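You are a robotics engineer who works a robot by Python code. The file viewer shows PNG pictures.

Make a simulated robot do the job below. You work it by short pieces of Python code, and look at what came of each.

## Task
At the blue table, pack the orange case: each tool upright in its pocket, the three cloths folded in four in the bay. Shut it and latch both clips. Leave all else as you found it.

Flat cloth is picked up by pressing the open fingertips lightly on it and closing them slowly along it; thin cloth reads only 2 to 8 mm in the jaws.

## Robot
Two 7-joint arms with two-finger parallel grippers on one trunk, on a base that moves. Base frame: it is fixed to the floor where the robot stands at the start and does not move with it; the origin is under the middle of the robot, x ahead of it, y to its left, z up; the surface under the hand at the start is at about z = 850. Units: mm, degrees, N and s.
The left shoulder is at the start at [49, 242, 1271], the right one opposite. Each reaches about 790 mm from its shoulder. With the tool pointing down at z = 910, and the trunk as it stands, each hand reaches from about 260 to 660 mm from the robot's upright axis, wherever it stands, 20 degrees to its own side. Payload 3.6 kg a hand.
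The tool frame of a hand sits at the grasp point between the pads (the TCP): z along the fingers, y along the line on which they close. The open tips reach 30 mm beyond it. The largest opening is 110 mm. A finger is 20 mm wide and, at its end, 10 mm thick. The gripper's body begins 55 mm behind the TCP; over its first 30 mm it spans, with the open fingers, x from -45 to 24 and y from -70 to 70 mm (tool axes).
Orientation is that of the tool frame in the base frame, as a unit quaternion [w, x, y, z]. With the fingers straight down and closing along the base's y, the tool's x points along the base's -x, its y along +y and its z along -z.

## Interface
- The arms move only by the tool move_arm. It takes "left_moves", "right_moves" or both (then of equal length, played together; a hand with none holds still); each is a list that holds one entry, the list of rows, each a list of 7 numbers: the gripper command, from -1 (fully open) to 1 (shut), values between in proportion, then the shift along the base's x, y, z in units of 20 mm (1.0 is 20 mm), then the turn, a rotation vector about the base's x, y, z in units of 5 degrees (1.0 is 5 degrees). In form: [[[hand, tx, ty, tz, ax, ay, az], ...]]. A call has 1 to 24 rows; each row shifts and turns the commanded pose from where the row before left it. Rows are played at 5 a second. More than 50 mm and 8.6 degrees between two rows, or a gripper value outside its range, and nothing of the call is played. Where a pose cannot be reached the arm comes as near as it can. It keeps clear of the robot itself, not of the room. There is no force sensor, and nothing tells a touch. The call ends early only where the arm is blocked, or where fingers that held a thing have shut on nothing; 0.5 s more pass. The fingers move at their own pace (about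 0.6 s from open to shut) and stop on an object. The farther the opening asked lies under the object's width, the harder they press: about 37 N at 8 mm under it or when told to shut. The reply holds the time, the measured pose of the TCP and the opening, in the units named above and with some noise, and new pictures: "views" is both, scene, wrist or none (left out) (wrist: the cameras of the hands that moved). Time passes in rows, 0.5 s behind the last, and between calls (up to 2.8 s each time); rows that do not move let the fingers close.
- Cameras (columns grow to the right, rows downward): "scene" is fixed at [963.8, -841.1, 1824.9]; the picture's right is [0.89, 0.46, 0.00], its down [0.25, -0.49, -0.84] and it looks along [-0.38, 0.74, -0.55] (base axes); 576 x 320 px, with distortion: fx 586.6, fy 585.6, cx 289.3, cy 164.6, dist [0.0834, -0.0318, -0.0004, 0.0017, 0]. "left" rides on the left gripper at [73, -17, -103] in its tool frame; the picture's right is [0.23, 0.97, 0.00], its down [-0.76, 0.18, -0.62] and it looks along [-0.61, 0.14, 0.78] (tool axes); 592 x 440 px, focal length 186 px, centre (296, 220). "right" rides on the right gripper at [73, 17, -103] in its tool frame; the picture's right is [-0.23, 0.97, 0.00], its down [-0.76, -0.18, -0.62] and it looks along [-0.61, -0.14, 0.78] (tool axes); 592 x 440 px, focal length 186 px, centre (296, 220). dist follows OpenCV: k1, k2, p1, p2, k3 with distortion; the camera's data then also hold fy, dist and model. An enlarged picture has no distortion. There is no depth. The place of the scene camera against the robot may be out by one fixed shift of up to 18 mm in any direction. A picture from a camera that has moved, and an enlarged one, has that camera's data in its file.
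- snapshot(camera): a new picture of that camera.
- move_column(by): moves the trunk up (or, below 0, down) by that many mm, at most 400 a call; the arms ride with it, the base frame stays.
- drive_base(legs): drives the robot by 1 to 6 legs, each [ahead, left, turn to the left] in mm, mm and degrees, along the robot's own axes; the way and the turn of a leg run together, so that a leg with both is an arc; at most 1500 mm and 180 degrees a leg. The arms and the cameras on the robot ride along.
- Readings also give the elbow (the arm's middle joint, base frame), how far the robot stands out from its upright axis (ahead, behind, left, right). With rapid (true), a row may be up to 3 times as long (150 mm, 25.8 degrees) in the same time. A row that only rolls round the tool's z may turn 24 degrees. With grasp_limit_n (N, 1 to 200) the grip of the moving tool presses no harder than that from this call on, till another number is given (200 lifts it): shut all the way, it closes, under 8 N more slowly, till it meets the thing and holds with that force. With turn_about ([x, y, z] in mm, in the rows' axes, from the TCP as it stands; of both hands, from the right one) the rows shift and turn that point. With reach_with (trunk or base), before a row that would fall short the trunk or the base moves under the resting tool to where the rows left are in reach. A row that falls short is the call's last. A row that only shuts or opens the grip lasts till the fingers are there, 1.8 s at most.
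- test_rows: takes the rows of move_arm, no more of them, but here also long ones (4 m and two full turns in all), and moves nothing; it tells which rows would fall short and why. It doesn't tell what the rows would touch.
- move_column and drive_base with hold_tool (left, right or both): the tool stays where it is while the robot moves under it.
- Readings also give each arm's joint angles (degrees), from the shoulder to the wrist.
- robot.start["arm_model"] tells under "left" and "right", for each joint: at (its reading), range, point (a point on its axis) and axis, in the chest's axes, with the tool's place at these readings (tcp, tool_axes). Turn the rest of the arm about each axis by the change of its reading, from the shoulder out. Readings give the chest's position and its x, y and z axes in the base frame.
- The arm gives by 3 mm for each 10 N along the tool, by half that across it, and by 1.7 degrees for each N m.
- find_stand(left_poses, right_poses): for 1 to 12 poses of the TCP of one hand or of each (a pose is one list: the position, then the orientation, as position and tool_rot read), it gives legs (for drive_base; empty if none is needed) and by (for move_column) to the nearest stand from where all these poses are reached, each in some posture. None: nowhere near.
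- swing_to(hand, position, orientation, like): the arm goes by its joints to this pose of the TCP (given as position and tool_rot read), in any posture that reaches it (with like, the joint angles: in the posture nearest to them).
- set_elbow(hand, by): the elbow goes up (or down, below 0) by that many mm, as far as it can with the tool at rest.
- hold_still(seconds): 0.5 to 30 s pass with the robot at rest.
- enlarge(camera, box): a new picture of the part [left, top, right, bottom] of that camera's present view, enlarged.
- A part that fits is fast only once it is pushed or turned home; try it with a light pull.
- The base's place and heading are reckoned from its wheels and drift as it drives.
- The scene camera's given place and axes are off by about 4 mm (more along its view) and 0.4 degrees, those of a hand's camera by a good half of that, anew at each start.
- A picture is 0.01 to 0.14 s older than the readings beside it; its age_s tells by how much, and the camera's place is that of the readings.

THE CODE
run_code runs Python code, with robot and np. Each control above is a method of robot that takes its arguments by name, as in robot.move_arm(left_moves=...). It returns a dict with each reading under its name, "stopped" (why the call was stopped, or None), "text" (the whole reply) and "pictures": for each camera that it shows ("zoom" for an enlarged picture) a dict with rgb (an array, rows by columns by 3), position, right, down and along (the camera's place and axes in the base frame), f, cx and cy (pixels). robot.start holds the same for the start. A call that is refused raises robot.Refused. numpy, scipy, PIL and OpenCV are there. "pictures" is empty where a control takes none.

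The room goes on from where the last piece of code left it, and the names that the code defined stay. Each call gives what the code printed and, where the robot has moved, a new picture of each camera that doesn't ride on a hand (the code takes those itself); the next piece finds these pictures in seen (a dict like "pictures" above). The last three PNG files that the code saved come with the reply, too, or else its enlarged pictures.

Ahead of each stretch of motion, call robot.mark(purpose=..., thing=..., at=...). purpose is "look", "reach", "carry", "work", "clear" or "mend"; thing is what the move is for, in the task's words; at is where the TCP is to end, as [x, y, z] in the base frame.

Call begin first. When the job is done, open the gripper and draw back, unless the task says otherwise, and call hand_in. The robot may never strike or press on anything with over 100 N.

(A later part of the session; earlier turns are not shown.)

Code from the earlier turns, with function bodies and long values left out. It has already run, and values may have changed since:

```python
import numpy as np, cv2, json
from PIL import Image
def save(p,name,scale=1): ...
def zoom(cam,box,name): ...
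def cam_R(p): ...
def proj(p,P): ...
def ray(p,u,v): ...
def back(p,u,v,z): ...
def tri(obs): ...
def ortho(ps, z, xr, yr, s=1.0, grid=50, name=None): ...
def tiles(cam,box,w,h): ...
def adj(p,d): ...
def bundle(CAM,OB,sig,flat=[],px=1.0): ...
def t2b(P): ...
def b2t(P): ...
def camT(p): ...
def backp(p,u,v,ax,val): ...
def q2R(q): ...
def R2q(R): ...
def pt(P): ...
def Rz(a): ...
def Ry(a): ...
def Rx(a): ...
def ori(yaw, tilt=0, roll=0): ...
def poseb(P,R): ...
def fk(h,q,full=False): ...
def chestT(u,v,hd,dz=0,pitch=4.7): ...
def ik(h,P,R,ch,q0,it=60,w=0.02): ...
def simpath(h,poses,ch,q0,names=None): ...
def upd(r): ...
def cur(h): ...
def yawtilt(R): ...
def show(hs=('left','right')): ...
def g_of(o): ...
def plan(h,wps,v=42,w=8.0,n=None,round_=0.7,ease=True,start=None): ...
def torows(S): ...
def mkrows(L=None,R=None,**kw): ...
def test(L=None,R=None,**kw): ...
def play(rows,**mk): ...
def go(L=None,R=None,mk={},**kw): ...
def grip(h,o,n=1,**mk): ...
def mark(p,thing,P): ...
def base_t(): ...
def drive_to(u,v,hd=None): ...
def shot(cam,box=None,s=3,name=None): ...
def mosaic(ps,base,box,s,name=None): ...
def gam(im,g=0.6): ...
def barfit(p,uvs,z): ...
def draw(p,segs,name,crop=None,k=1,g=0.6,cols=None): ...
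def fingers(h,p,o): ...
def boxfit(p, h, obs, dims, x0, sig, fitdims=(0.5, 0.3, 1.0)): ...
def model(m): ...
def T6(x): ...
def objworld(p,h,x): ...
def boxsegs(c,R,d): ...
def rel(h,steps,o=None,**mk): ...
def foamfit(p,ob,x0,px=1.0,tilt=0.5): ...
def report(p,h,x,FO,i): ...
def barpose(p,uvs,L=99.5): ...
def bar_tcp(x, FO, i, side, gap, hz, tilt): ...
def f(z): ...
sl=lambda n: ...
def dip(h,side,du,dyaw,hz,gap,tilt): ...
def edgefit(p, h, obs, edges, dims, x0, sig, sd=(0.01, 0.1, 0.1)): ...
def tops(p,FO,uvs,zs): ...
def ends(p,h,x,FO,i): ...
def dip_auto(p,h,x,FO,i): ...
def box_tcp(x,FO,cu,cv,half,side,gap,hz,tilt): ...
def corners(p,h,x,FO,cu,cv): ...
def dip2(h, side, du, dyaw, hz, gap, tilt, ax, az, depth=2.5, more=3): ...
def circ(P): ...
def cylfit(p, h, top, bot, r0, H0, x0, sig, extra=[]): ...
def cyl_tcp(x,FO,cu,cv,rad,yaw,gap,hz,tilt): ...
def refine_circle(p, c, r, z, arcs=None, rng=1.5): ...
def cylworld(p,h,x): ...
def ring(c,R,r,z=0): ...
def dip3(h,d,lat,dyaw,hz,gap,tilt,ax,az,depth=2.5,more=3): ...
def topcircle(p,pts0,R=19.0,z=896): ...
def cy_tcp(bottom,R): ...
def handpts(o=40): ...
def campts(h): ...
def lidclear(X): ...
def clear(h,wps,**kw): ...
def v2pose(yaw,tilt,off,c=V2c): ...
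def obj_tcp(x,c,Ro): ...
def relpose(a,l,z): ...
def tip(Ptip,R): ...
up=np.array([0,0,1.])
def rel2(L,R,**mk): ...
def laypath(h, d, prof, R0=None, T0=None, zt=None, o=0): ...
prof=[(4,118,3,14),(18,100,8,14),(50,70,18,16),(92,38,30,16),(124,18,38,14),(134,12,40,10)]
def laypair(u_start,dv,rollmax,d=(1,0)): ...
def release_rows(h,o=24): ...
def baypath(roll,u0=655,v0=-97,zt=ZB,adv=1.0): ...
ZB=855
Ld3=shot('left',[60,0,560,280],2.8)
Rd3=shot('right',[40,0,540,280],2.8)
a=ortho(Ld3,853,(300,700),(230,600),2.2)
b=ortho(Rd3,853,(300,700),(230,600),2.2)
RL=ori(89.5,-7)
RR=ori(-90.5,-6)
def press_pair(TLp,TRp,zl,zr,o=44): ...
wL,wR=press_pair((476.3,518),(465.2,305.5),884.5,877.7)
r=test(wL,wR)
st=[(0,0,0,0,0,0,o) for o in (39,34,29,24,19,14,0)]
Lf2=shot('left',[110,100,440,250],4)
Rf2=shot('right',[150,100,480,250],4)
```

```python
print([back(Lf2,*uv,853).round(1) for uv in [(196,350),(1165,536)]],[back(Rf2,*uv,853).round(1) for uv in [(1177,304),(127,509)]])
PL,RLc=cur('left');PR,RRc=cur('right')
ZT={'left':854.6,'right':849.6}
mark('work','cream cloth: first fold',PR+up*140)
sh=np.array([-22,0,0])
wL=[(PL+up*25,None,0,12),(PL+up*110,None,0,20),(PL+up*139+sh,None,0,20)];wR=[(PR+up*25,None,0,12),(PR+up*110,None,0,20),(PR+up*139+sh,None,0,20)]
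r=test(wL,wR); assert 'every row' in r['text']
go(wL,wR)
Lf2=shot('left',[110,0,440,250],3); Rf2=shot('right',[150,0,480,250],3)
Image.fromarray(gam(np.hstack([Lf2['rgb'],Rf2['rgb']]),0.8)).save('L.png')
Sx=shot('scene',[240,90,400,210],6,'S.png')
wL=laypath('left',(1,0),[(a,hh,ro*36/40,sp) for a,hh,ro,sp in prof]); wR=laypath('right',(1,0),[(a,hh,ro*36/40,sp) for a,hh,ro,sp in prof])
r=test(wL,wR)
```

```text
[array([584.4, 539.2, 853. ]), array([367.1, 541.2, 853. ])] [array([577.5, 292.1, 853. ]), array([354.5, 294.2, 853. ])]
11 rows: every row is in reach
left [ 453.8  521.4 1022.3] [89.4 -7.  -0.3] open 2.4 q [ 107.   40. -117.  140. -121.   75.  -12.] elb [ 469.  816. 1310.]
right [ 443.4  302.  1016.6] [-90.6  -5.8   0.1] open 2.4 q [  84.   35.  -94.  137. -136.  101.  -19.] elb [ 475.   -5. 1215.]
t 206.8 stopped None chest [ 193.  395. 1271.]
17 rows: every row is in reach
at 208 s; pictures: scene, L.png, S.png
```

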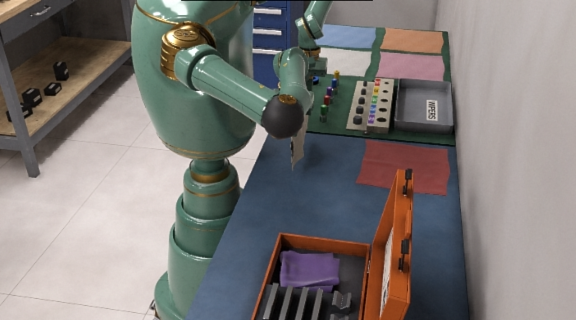

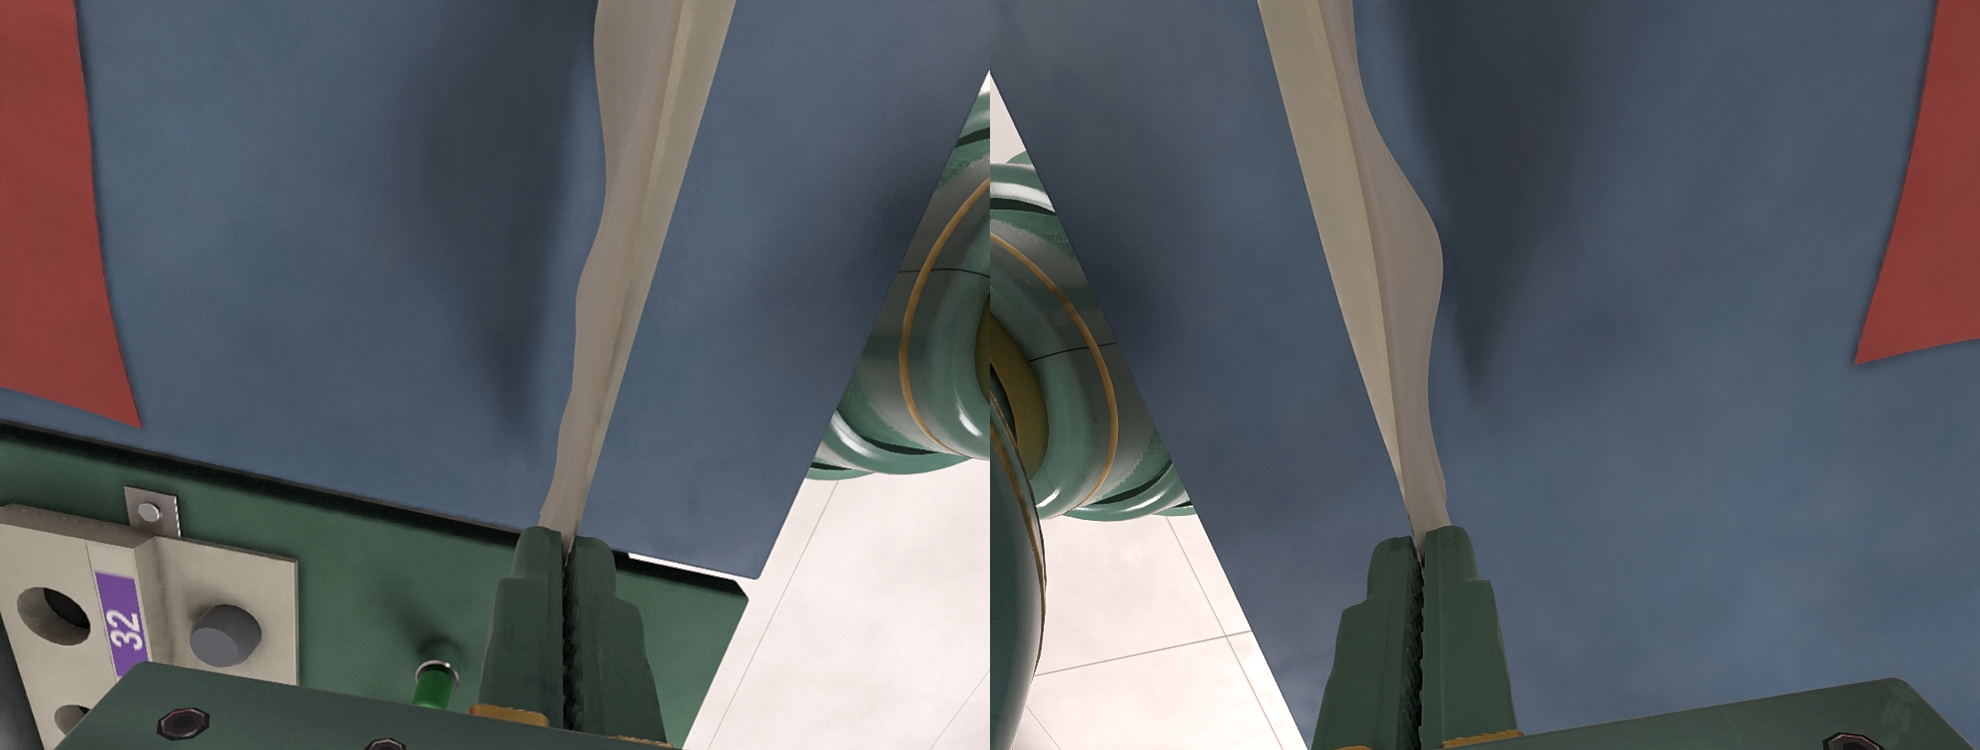

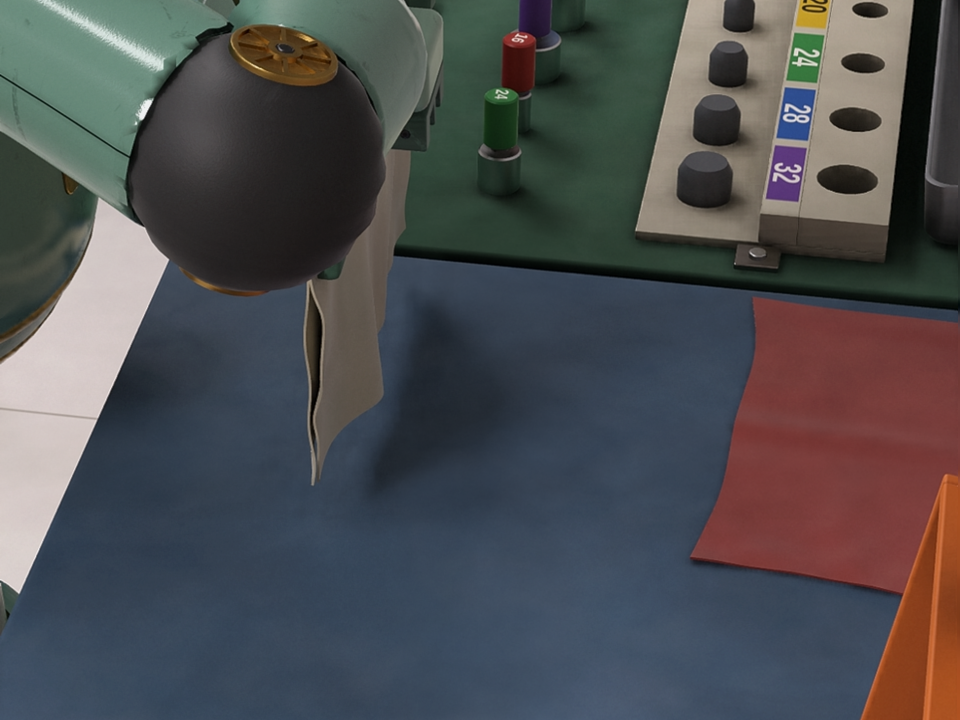

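```python
mark('work','cream cloth: lay the first fold down',wR[-1][0])
go(wL,wR)
Sx=shot('scene',[260,110,400,210],6,'S1.png')
mark('clear','cream cloth',(530,412,990))
rel2(release_rows('left'),release_rows('right'))
PL,RLc=cur('left');PR,RRc=cur('right')
wL=[(PL+np.array([0,15,50]),ori(90,-6,15),30),((640,640,1040),ori(90,-7),44)]
wR=[(PR+np.array([-15,5,50]),ori(-80,-3,-15),30),((530,410,1000),ori(0),50)]
r=test(wL,wR)
assert 'every row' in r['text']
mark('reach','cream cloth (second fold)',(530,412,880))
go(wL,wR)
Sx=shot('scene',[260,110,400,210],6,'S.png')
Rg3=shot('right',[60,0,560,280],2.8)
_=ortho(Rg3,853,(430,660),(250,580),4,grid=20,name='O1.png')
```

```text
left [606.4 521.6 890.2] [93.7 -5.9 36.2] open 2.4 q [  83.   14. -119.   56.  -82.   99.  -87.] elb [ 515.  687. 1195.]
right [594.9 302.5 885.8] [-94.   -4.6 -36.1] open 2.4 q [  75.   12. -101.   54. -103.  108.  -83.] elb [ 501.  115. 1157.]
t 211.6 stopped None chest [ 193.  395. 1271.]
left [622.6 524.5 920.4] [93.7 -5.9 36.2] open 24.0 q [  87.   14. -120.   54.  -82.  103.  -90.] elb [ 519.  686. 1212.]
right [611.5 298.5 915.7] [-94.1  -4.6 -36.2] open 24.4 q [  78.   12. -102.   53. -103.  112.  -86.] elb [ 507.  116. 1176.]
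t 213.7 stopped None chest [ 193.  395. 1271.]
16 rows: every row is in reach
left [ 639.7  640.5 1039.3] [89.9 -7.   0.2] open 44.0 q [ 111.   48. -120.  101.  -99.   78.  -65.] elb [ 438.  851. 1319.]
right [530.6 410.9 999.6] [-0.  -0.  -0.2] open 49.2 q [  95.    8. -105.  103. -120.   90. -112.] elb [ 523.  132. 1264.]
t 217.4 stopped None chest [ 193.  395. 1272.]
at 217 s; pictures: scene, S1.png, S.png, O1.png
```

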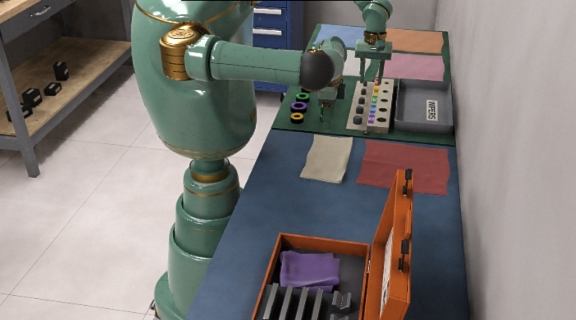

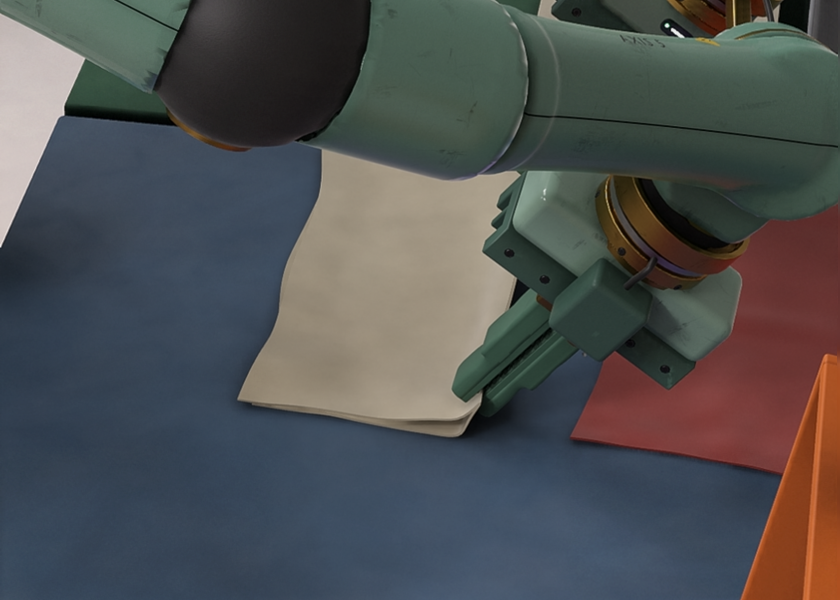

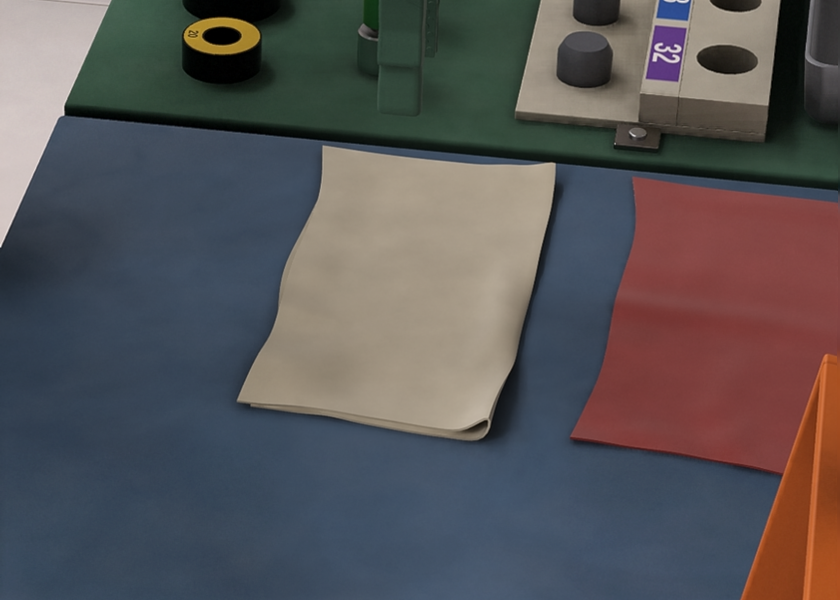

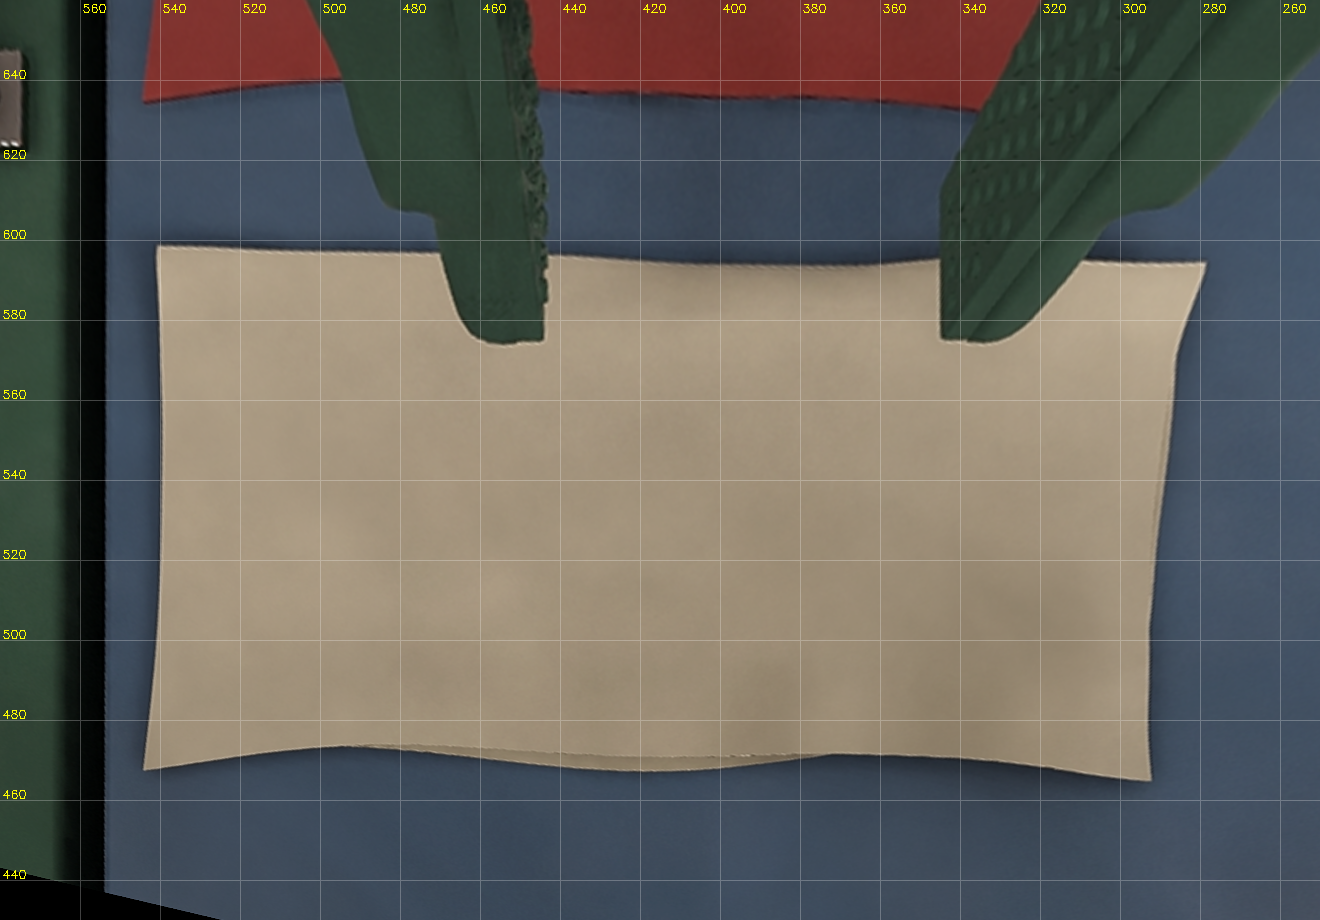

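```python
P=np.array([538,413.3,877.3])
go(R=[(P+up*30,ori(0.5),50,30),(P+up*6,None,50,14),(P,None,50,5)])
z=cur('right')[0][2]
assert 878.8<z<882
mark('work','cream cloth: pinch for the second fold',P)
st=[(0,0,0,0,0,0,o) for o in (44,38,32,26,20,14,0)]
rel2(None,st)
Rh3=shot('right',[60,40,560,280],2.8,'R.png')
Sx=shot('scene',[280,120,380,200],6,'S.png')
```

```text
right [538.1 413.6 879.4] [0.5 0.1 0.1] open 49.2 q [  81.    5. -112.   91. -128.   80. -113.] elb [ 513.  150. 1187.]
t 219.1 stopped None chest [ 193.  395. 1272.]
right [538.  413.6 879.5] [0.5 0.3 0.3] open 3.6 q [  81.    5. -112.   91. -128.   80. -112.] elb [ 512.  149. 1187.]
t 222.9 stopped None chest [ 193.  395. 1272.]
at 223 s; pictures: scene, R.png, S.png
```

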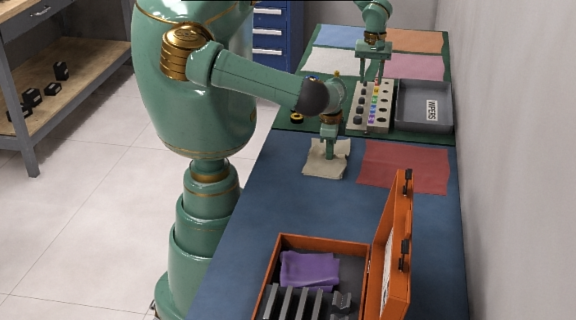

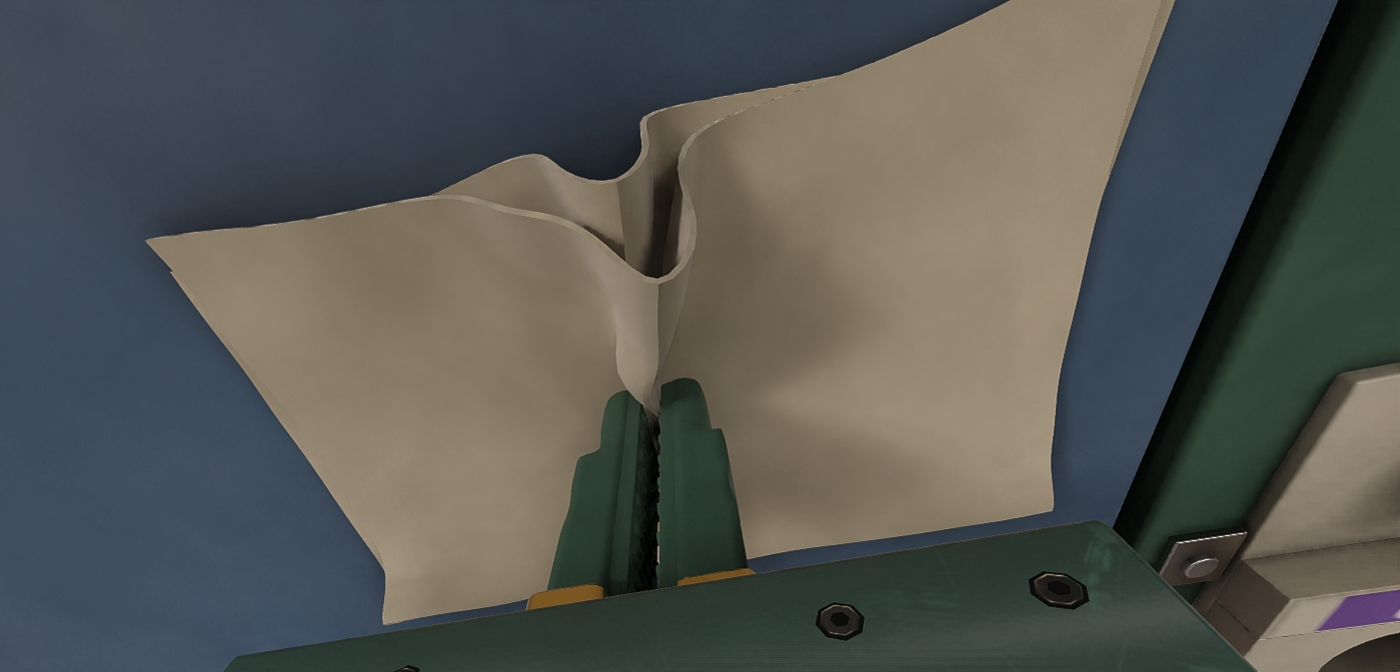

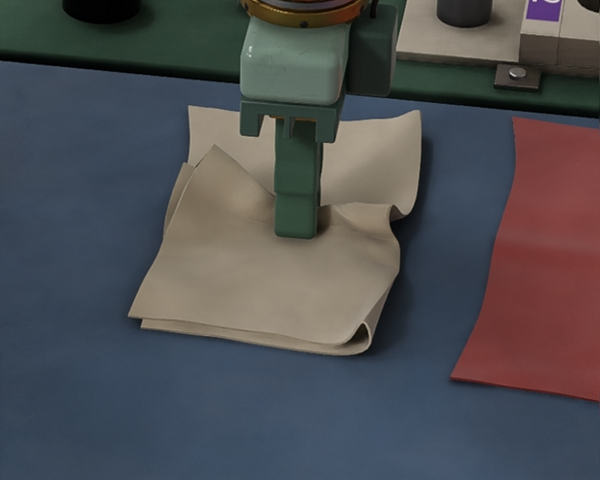

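```python
PR,RRc=cur('right')
mark('work','cream cloth: second fold',PR+up*160)
go(R=[(PR+up*50,None,0,12),(PR+up*160,None,0,16)])
Rh3=shot('right',[60,40,560,280],2.8,'R.png')
Sx=shot('scene',[280,85,380,200],6,'S.png')
```

```text
right [ 537.7  413.4 1038.1] [0.5 0.3 0.3] open 3.2 q [  99.    9. -102.  103. -117.   93. -115.] elb [ 522.  129. 1287.]
t 226.2 stopped None chest [ 193.  396. 1272.]
at 227 s; pictures: scene, R.png, S.png
```

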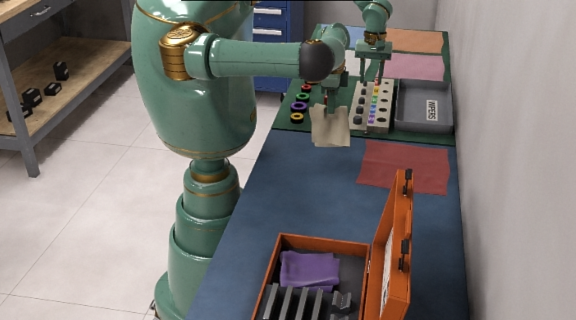

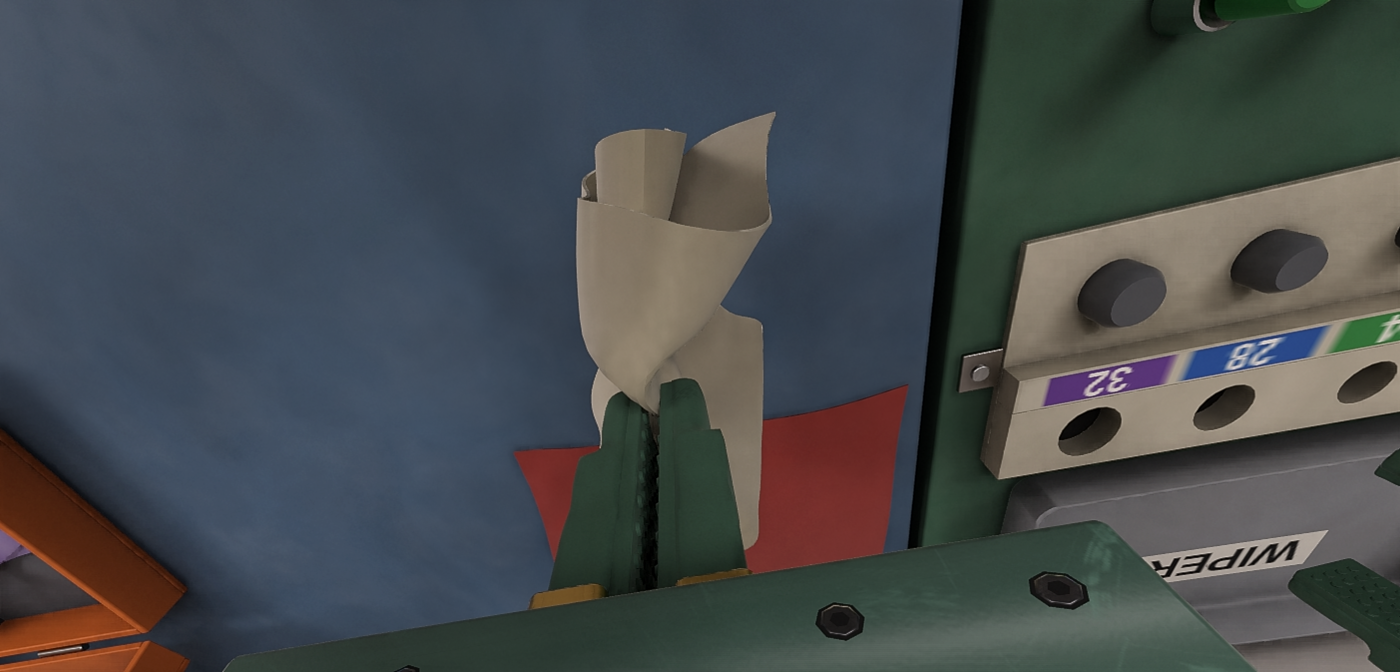

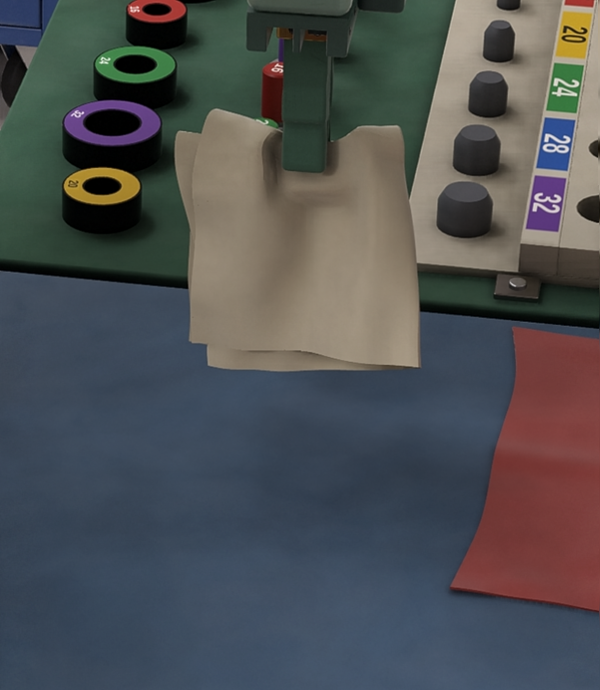

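```python
w0=[((540,300,1075),ori(-15),0,30),((570,50,1082),ori(-60),0,32),((630,-95,1075),ori(-90,0,4),0,25),((648,-102,1045),ori(-90,0,6),0,16)]
pf=[(-10,143,8,10),(12,114,10,12),(50,104,15,14),(78,85,20,14),(102,56,25,14),(120,34,28,12),(127,26,29,8)]
w=laypath('right',(-1,0),pf,R0=ori(-90),T0=(655,-102,0),zt=ZB)
r=test(R=w0+w); clear('right',w0+w); print(yawtilt(w[0][1]))
assert 'every row' in r['text']
mark('carry','cream cloth to the bay',w[-1][0])
go(R=w0)
Rh3=shot('right',[60,0,560,280],2.8,'R.png')
Sx=shot('scene',[260,170,420,320],6,'S.png')
```

```text
40 rows: every row is in reach
lid [398, 391, 373, 350, 328, 306, 284, 257, 230, 207, 185, 158, 137, 120, 97, 80, 70, 62, 54, 47, 38, 29, 22, 16, 16, 22, 28, 38, 51, 63, 74, 84, 93, 101, 108, 115, 122, 128, 134, 138, 140] 
wall min 203.0 z min 867.0
[-90.  -0.   8.]
right [ 648.3 -102.8 1044.4] [-89.6  -0.2   5.7] open 3.2 q [  99.   70. -103.   82. -115.   91. -106.] elb [ 343. -130. 1274.]
t 231.9 stopped None chest [ 194.  395. 1272.]
at 233 s; pictures: scene, R.png, S.png
```

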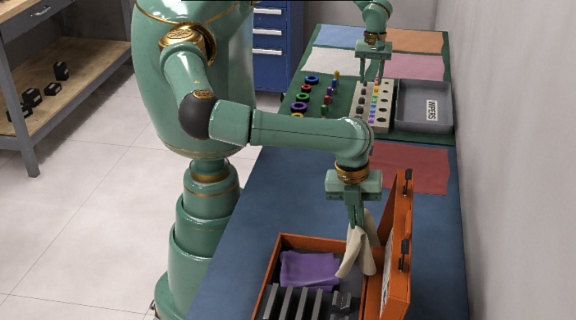

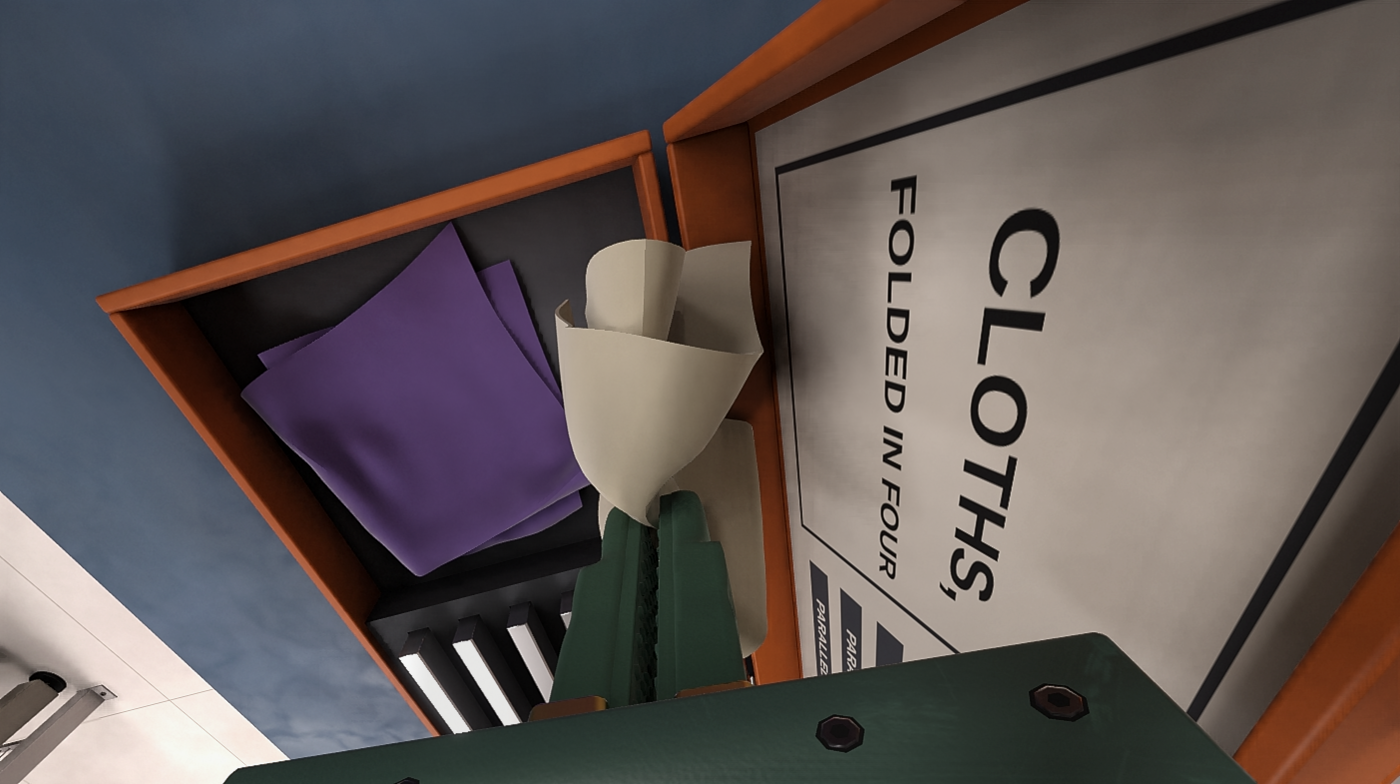

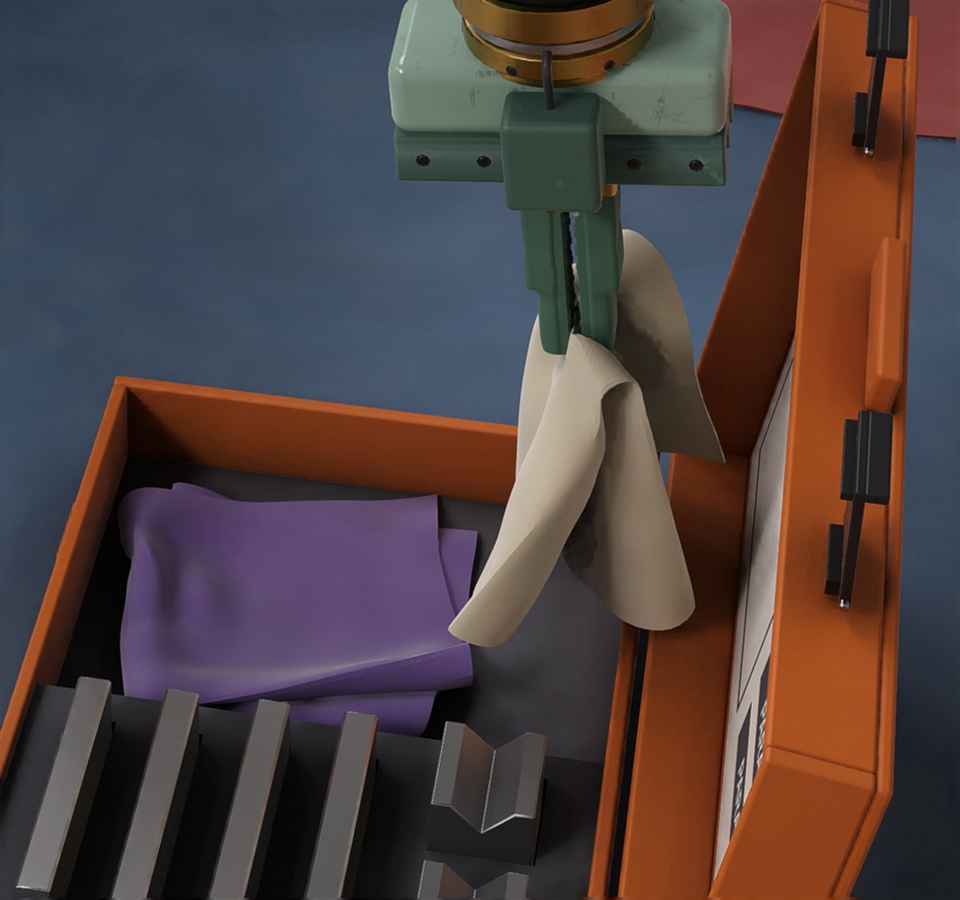

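```python
a=back(Rh3,95,297,898); b=back(Sx,116,378,898); print('rim',a,b); off=a-b
print(back(Rh3,647,129,898), 'foam corner',back(Rh3,368,624,892))
Sy=dict(Sx); Sy['position']=Sx['position']+off
for nm,a,b in [('far outer corner',(751,240),(725,461)),('far crease',(760,650),(690,615))]:
    X_,e=tri([(Rh3,*a),(Sy,*b)]); print(nm,X_.round(0),np.round(e,1))
for v in (-150,-160): print(v,[backp(Sy,*uv,1,v).round(0) for uv in [(448,628),(490,646),(660,630),(620,384)]])
```

```text
rim [465.07899584  -7.4531074  898.        ] [463.15702079  -7.8141558  898.        ]
[681.70108518  -8.12142679 898.        ] foam corner [ 469.65006355 -178.3888298   892.        ]
far outer corner [708. -46. 929.] [1.3 1.3]
far crease [ 692. -189.  982.] [11.6 11.6]
-150 [array([ 618., -150.,  924.]), array([ 634., -150.,  918.]), array([ 693., -150.,  937.]), array([ 671., -150., 1047.])]
-160 [array([ 619., -160.,  934.]), array([ 634., -160.,  928.]), array([ 693., -160.,  947.]), array([ 672., -160., 1056.])]
at 233 s; pictures: none, as the robot has not moved
```

```python
pf=[(-2,135,12,10),(3,108,14,10),(26,102,17,12),(61,92,21,14),(91,66,25,14),(113,38,28,12),(123,26,29,8)]
w=laypath('right',(-1,0),pf,R0=ori(-90),T0=(651,-99,0),zt=ZB)
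r=test(R=w); clear('right',w)
assert 'every row' in r['text']
go(R=w)
Rh3=shot('right',[60,0,592,280],2.6,'R.png')
Sx=shot('scene',[240,190,400,320],6,'S.png')
```

```text
21 rows: every row is in reach
lid [24, 25, 26, 28, 29, 29, 30, 35, 44, 55, 66, 78, 88, 97, 105, 113, 118, 124, 130, 135, 138, 140] 
wall min 209.0 z min 867.0
right [513.2 -98.9 907.8] [-90.3  -0.2  29.1] open 2.8 q [  74.   94. -111.  112. -140.   31.  -54.] elb [ 207. -160. 1259.]
t 237.5 stopped None chest [ 193.  395. 1272.]
at 238 s; pictures: scene, R.png, S.png
```

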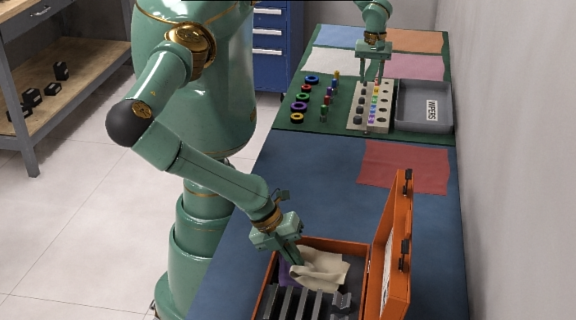

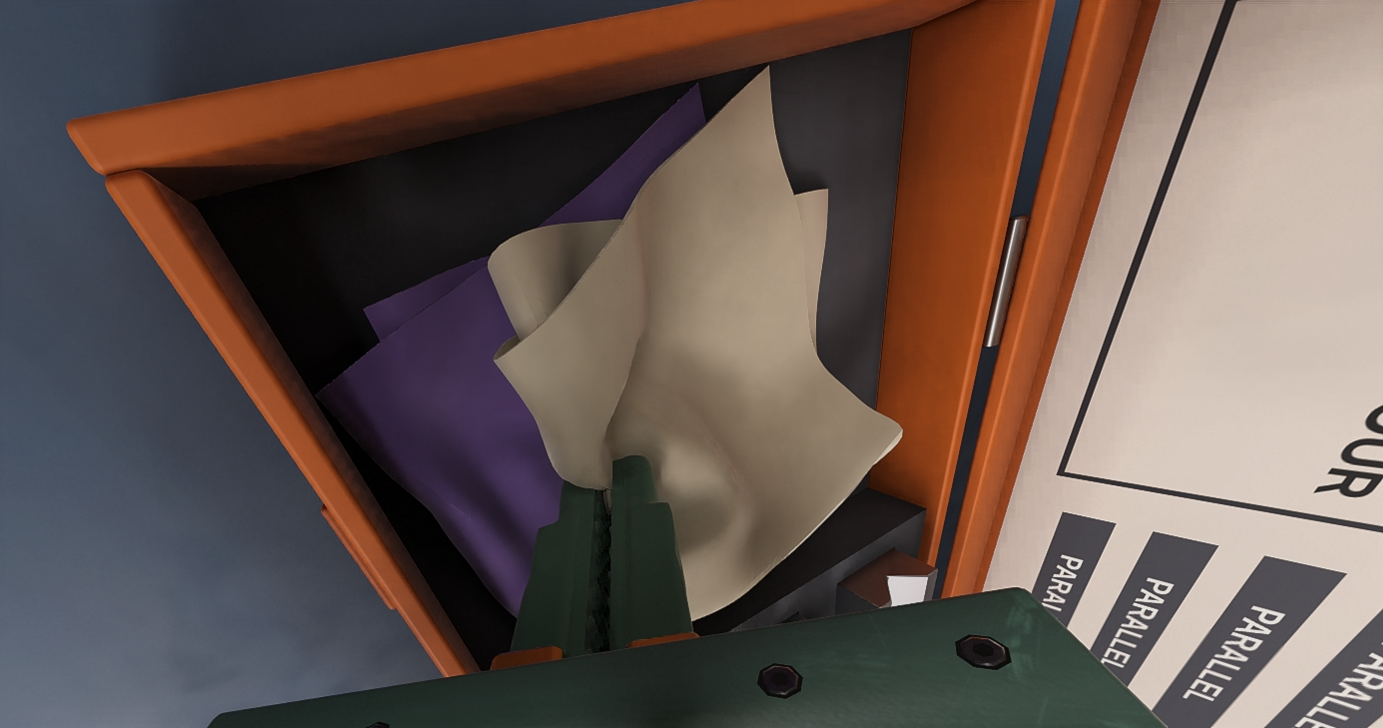

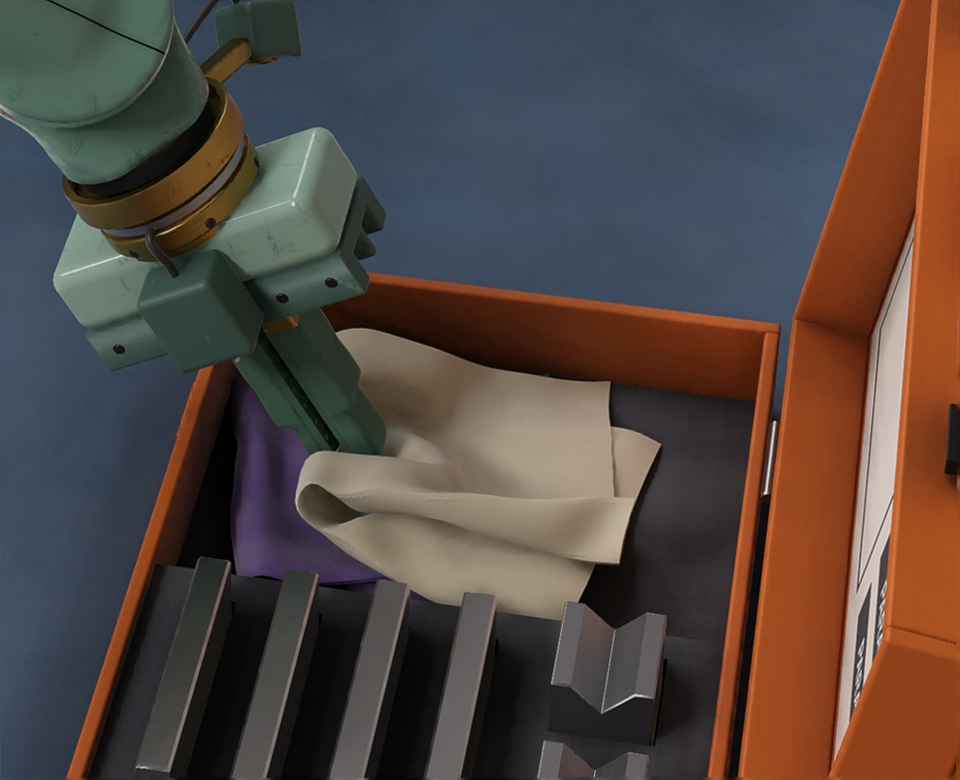

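```python
rel('right',[(-5,0,-1.5),(-5,0,-1.5)])
mark('clear','cream cloth',(500,-80,1000))
rows=[(0,0,1,0,0,0,15),(0,0,2,0,0,0,22),(-2,0,4,0,0,0,22),(-4,0,9,0,0,0,22),(-5,0,12,0,2,0,22),(-2,2,20,0,6,0,28),(2,6,24,0,8,0,36),(6,8,18,0,7,0,44),(4,4,8,0,4,0,44)]
rel('right',rows)
Rh3=shot('right',[60,0,592,280],2.6,'R.png')
Sx=shot('scene',[240,190,400,320],6,'S.png')
```

```text
right [502.9 -98.9 904.9] [-90.3  -0.2  29.1] open 2.8 q [  74.   96. -112.  113. -142.   30.  -52.] elb [ 201. -160. 1261.]
t 238.7 stopped None chest [ 193.  395. 1272.]
right [ 502.5  -78.6 1001.7] [-90.1   0.    2.5] open 44.0 q [  78.   92.  -88.  115. -122.   88.  -93.] elb [ 224. -159. 1263.]
t 241.9 stopped None chest [ 194.  395. 1268.]
at 242 s; pictures: scene, R.png, S.png
```

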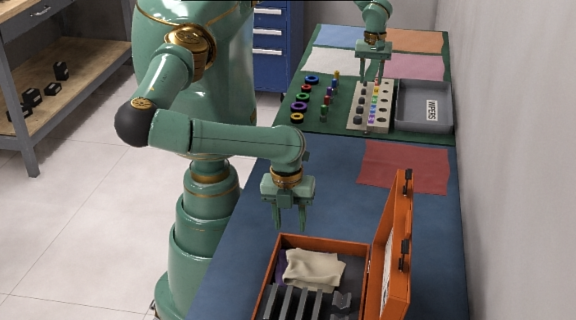

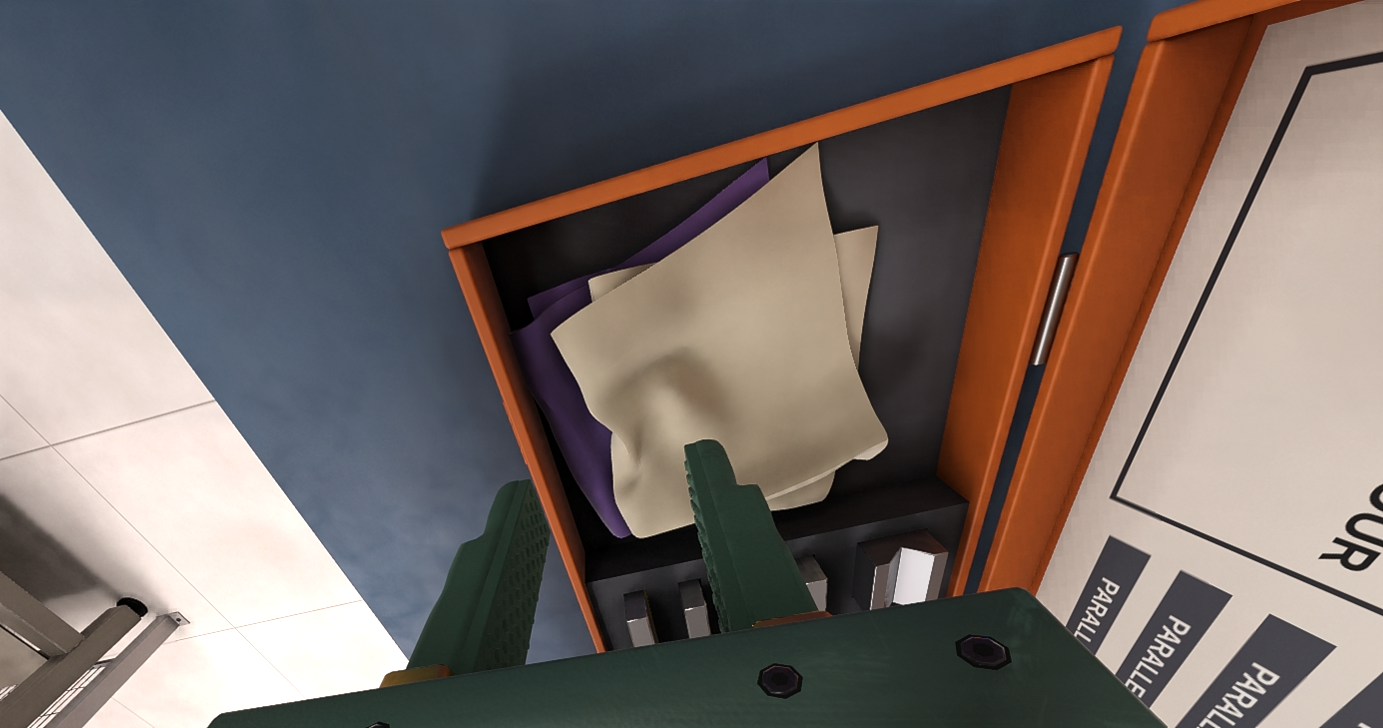

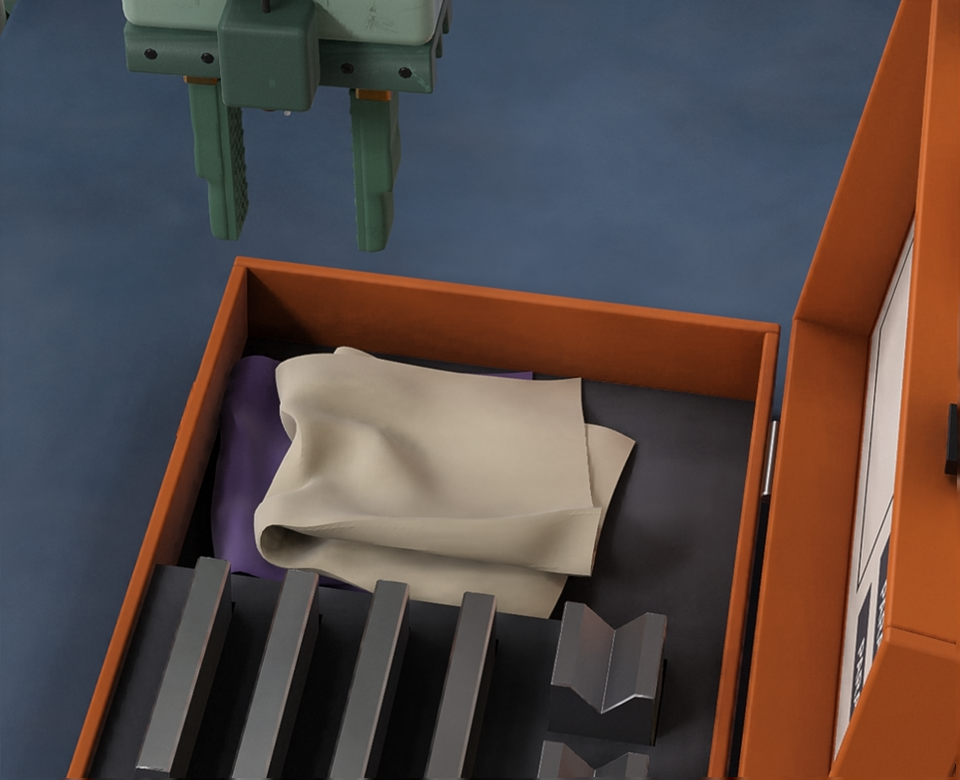

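```python
o=ortho(Rh3,872,(450,700),(-200,10),4,grid=20); Image.fromarray(gam(o,0.8)).save('O1.png')
a=back(Rh3,441,231,898); b=back(Sx,236,257,898); off=a-b; Sy=dict(Sx); Sy['position']=Sx['position']+off; print(off)
for nm,a,b in [('top corner',(818,141),(581,377)),('2nd corner',(878,225),(637,440)),('far crease',(886,441),(602,508)),('purple corner',(767,157),(532,372)),('inner',(588,279),(340,347)),('loop',(632,538),(258,515))]:
    X_,e=tri([(Rh3,*a),(Sy,*b)]); print(nm,X_.round(0),np.round(e,1))
RL=ori(89.5,-7); RR=ori(-90.5,-6)
hovL=[((740,560,1000),RL,44),((762,524,965),RL,44)]; hovR=[((560,60,1020),ori(-90),44),((700,270,1000),RR,44),((754,305,965),RR,44)]
wL,wR=press_pair((766,520),(754,308),884.5,877.7)
test(hovL+wL,hovR+wR); clear('right',hovR)
```

```text
[0.5950821  3.12517097 0.        ]
top corner [606. -11. 864.] [0.6 0.6]
2nd corner [632. -43. 864.] [1.1 1.1]
far crease [ 626. -123.  902.] [1.3 1.3]
purple corner [586. -11. 864.] [0.3 0.3]
inner [510. -32. 882.] [1.3 1.3]
loop [ 502. -147.  899.] [0.6 0.6]
19 rows: every row is in reach
lid [157, 153, 142, 128, 114, 109, 114, 130, 145, 166, 191, 217, 234, 246, 250] 
wall min 98.0 z min 934.0
at 242 s; pictures: scene, O1.png
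```

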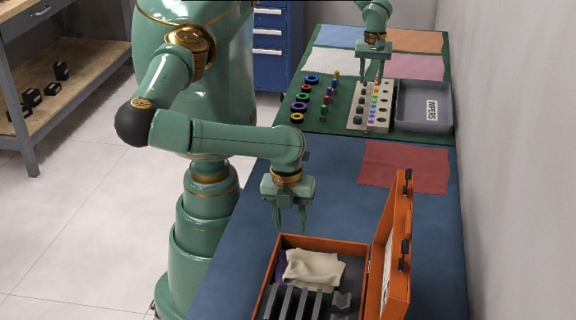

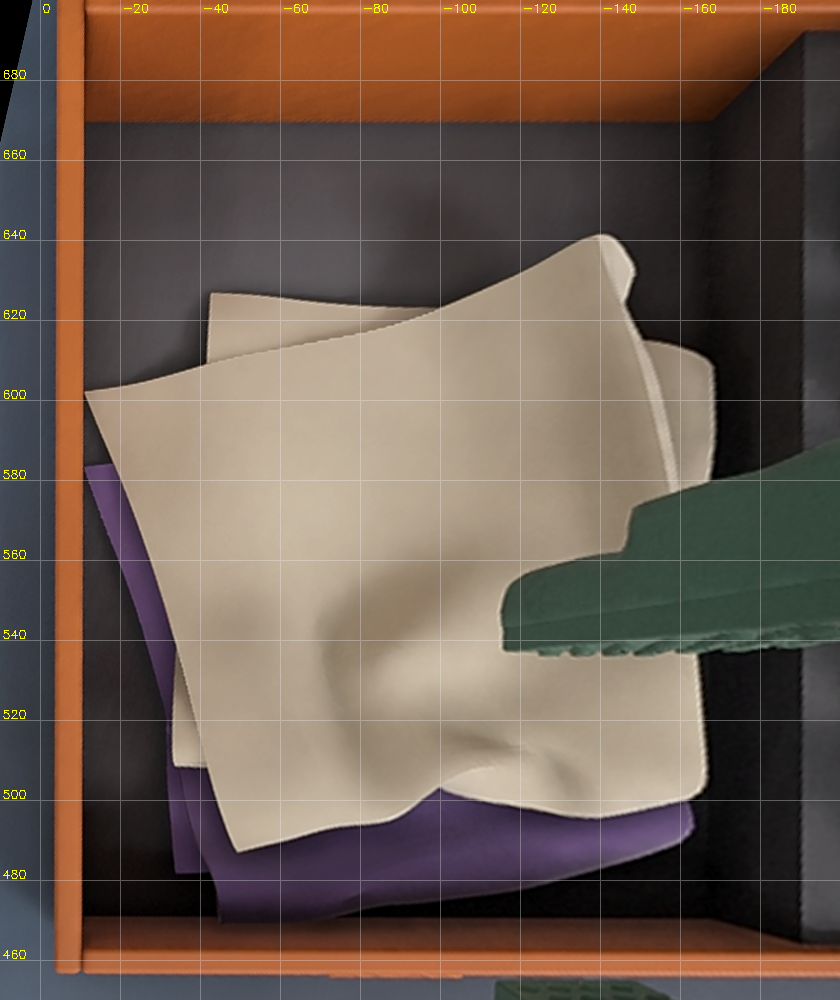

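```python
Rf_=ori(-172,-18)
Ph=tip((603,-127,932),Rf_)
w=[((560,-110,995),ori(-140,-10),36),(Ph,Rf_,36,25)]
r=test(R=w+[(tip((603,-127,882),Rf_),Rf_,36),(tip((595,-158,872),Rf_),Rf_,0)]); clear('right',w)
assert 'every row' in r['text']
mark('mend','cream cloth: square its top layer',tip((603,-127,882),Rf_))
go(R=w)
Ri3=shot('right',[120,20,520,280],3.5,'R.png')
Sx=shot('scene',[270,220,380,310],6,'S.png')
```

```text
15 rows: every row is in reach
lid [157, 154, 146, 137, 129, 121, 111, 98, 88, 81, 77, 73, 71, 71] 
wall min 257.0 z min 929.0
right [ 593.7 -127.3  960.5] [-1.722e+02 -1.780e+01 -1.000e-01] open 35.2 q [  71.   84.  -87.   94. -111.   60.  -14.] elb [ 266. -154. 1246.]
t 245.1 stopped None chest [ 193.  395. 1272.]
at 245 s; pictures: scene, R.png, S.png
```

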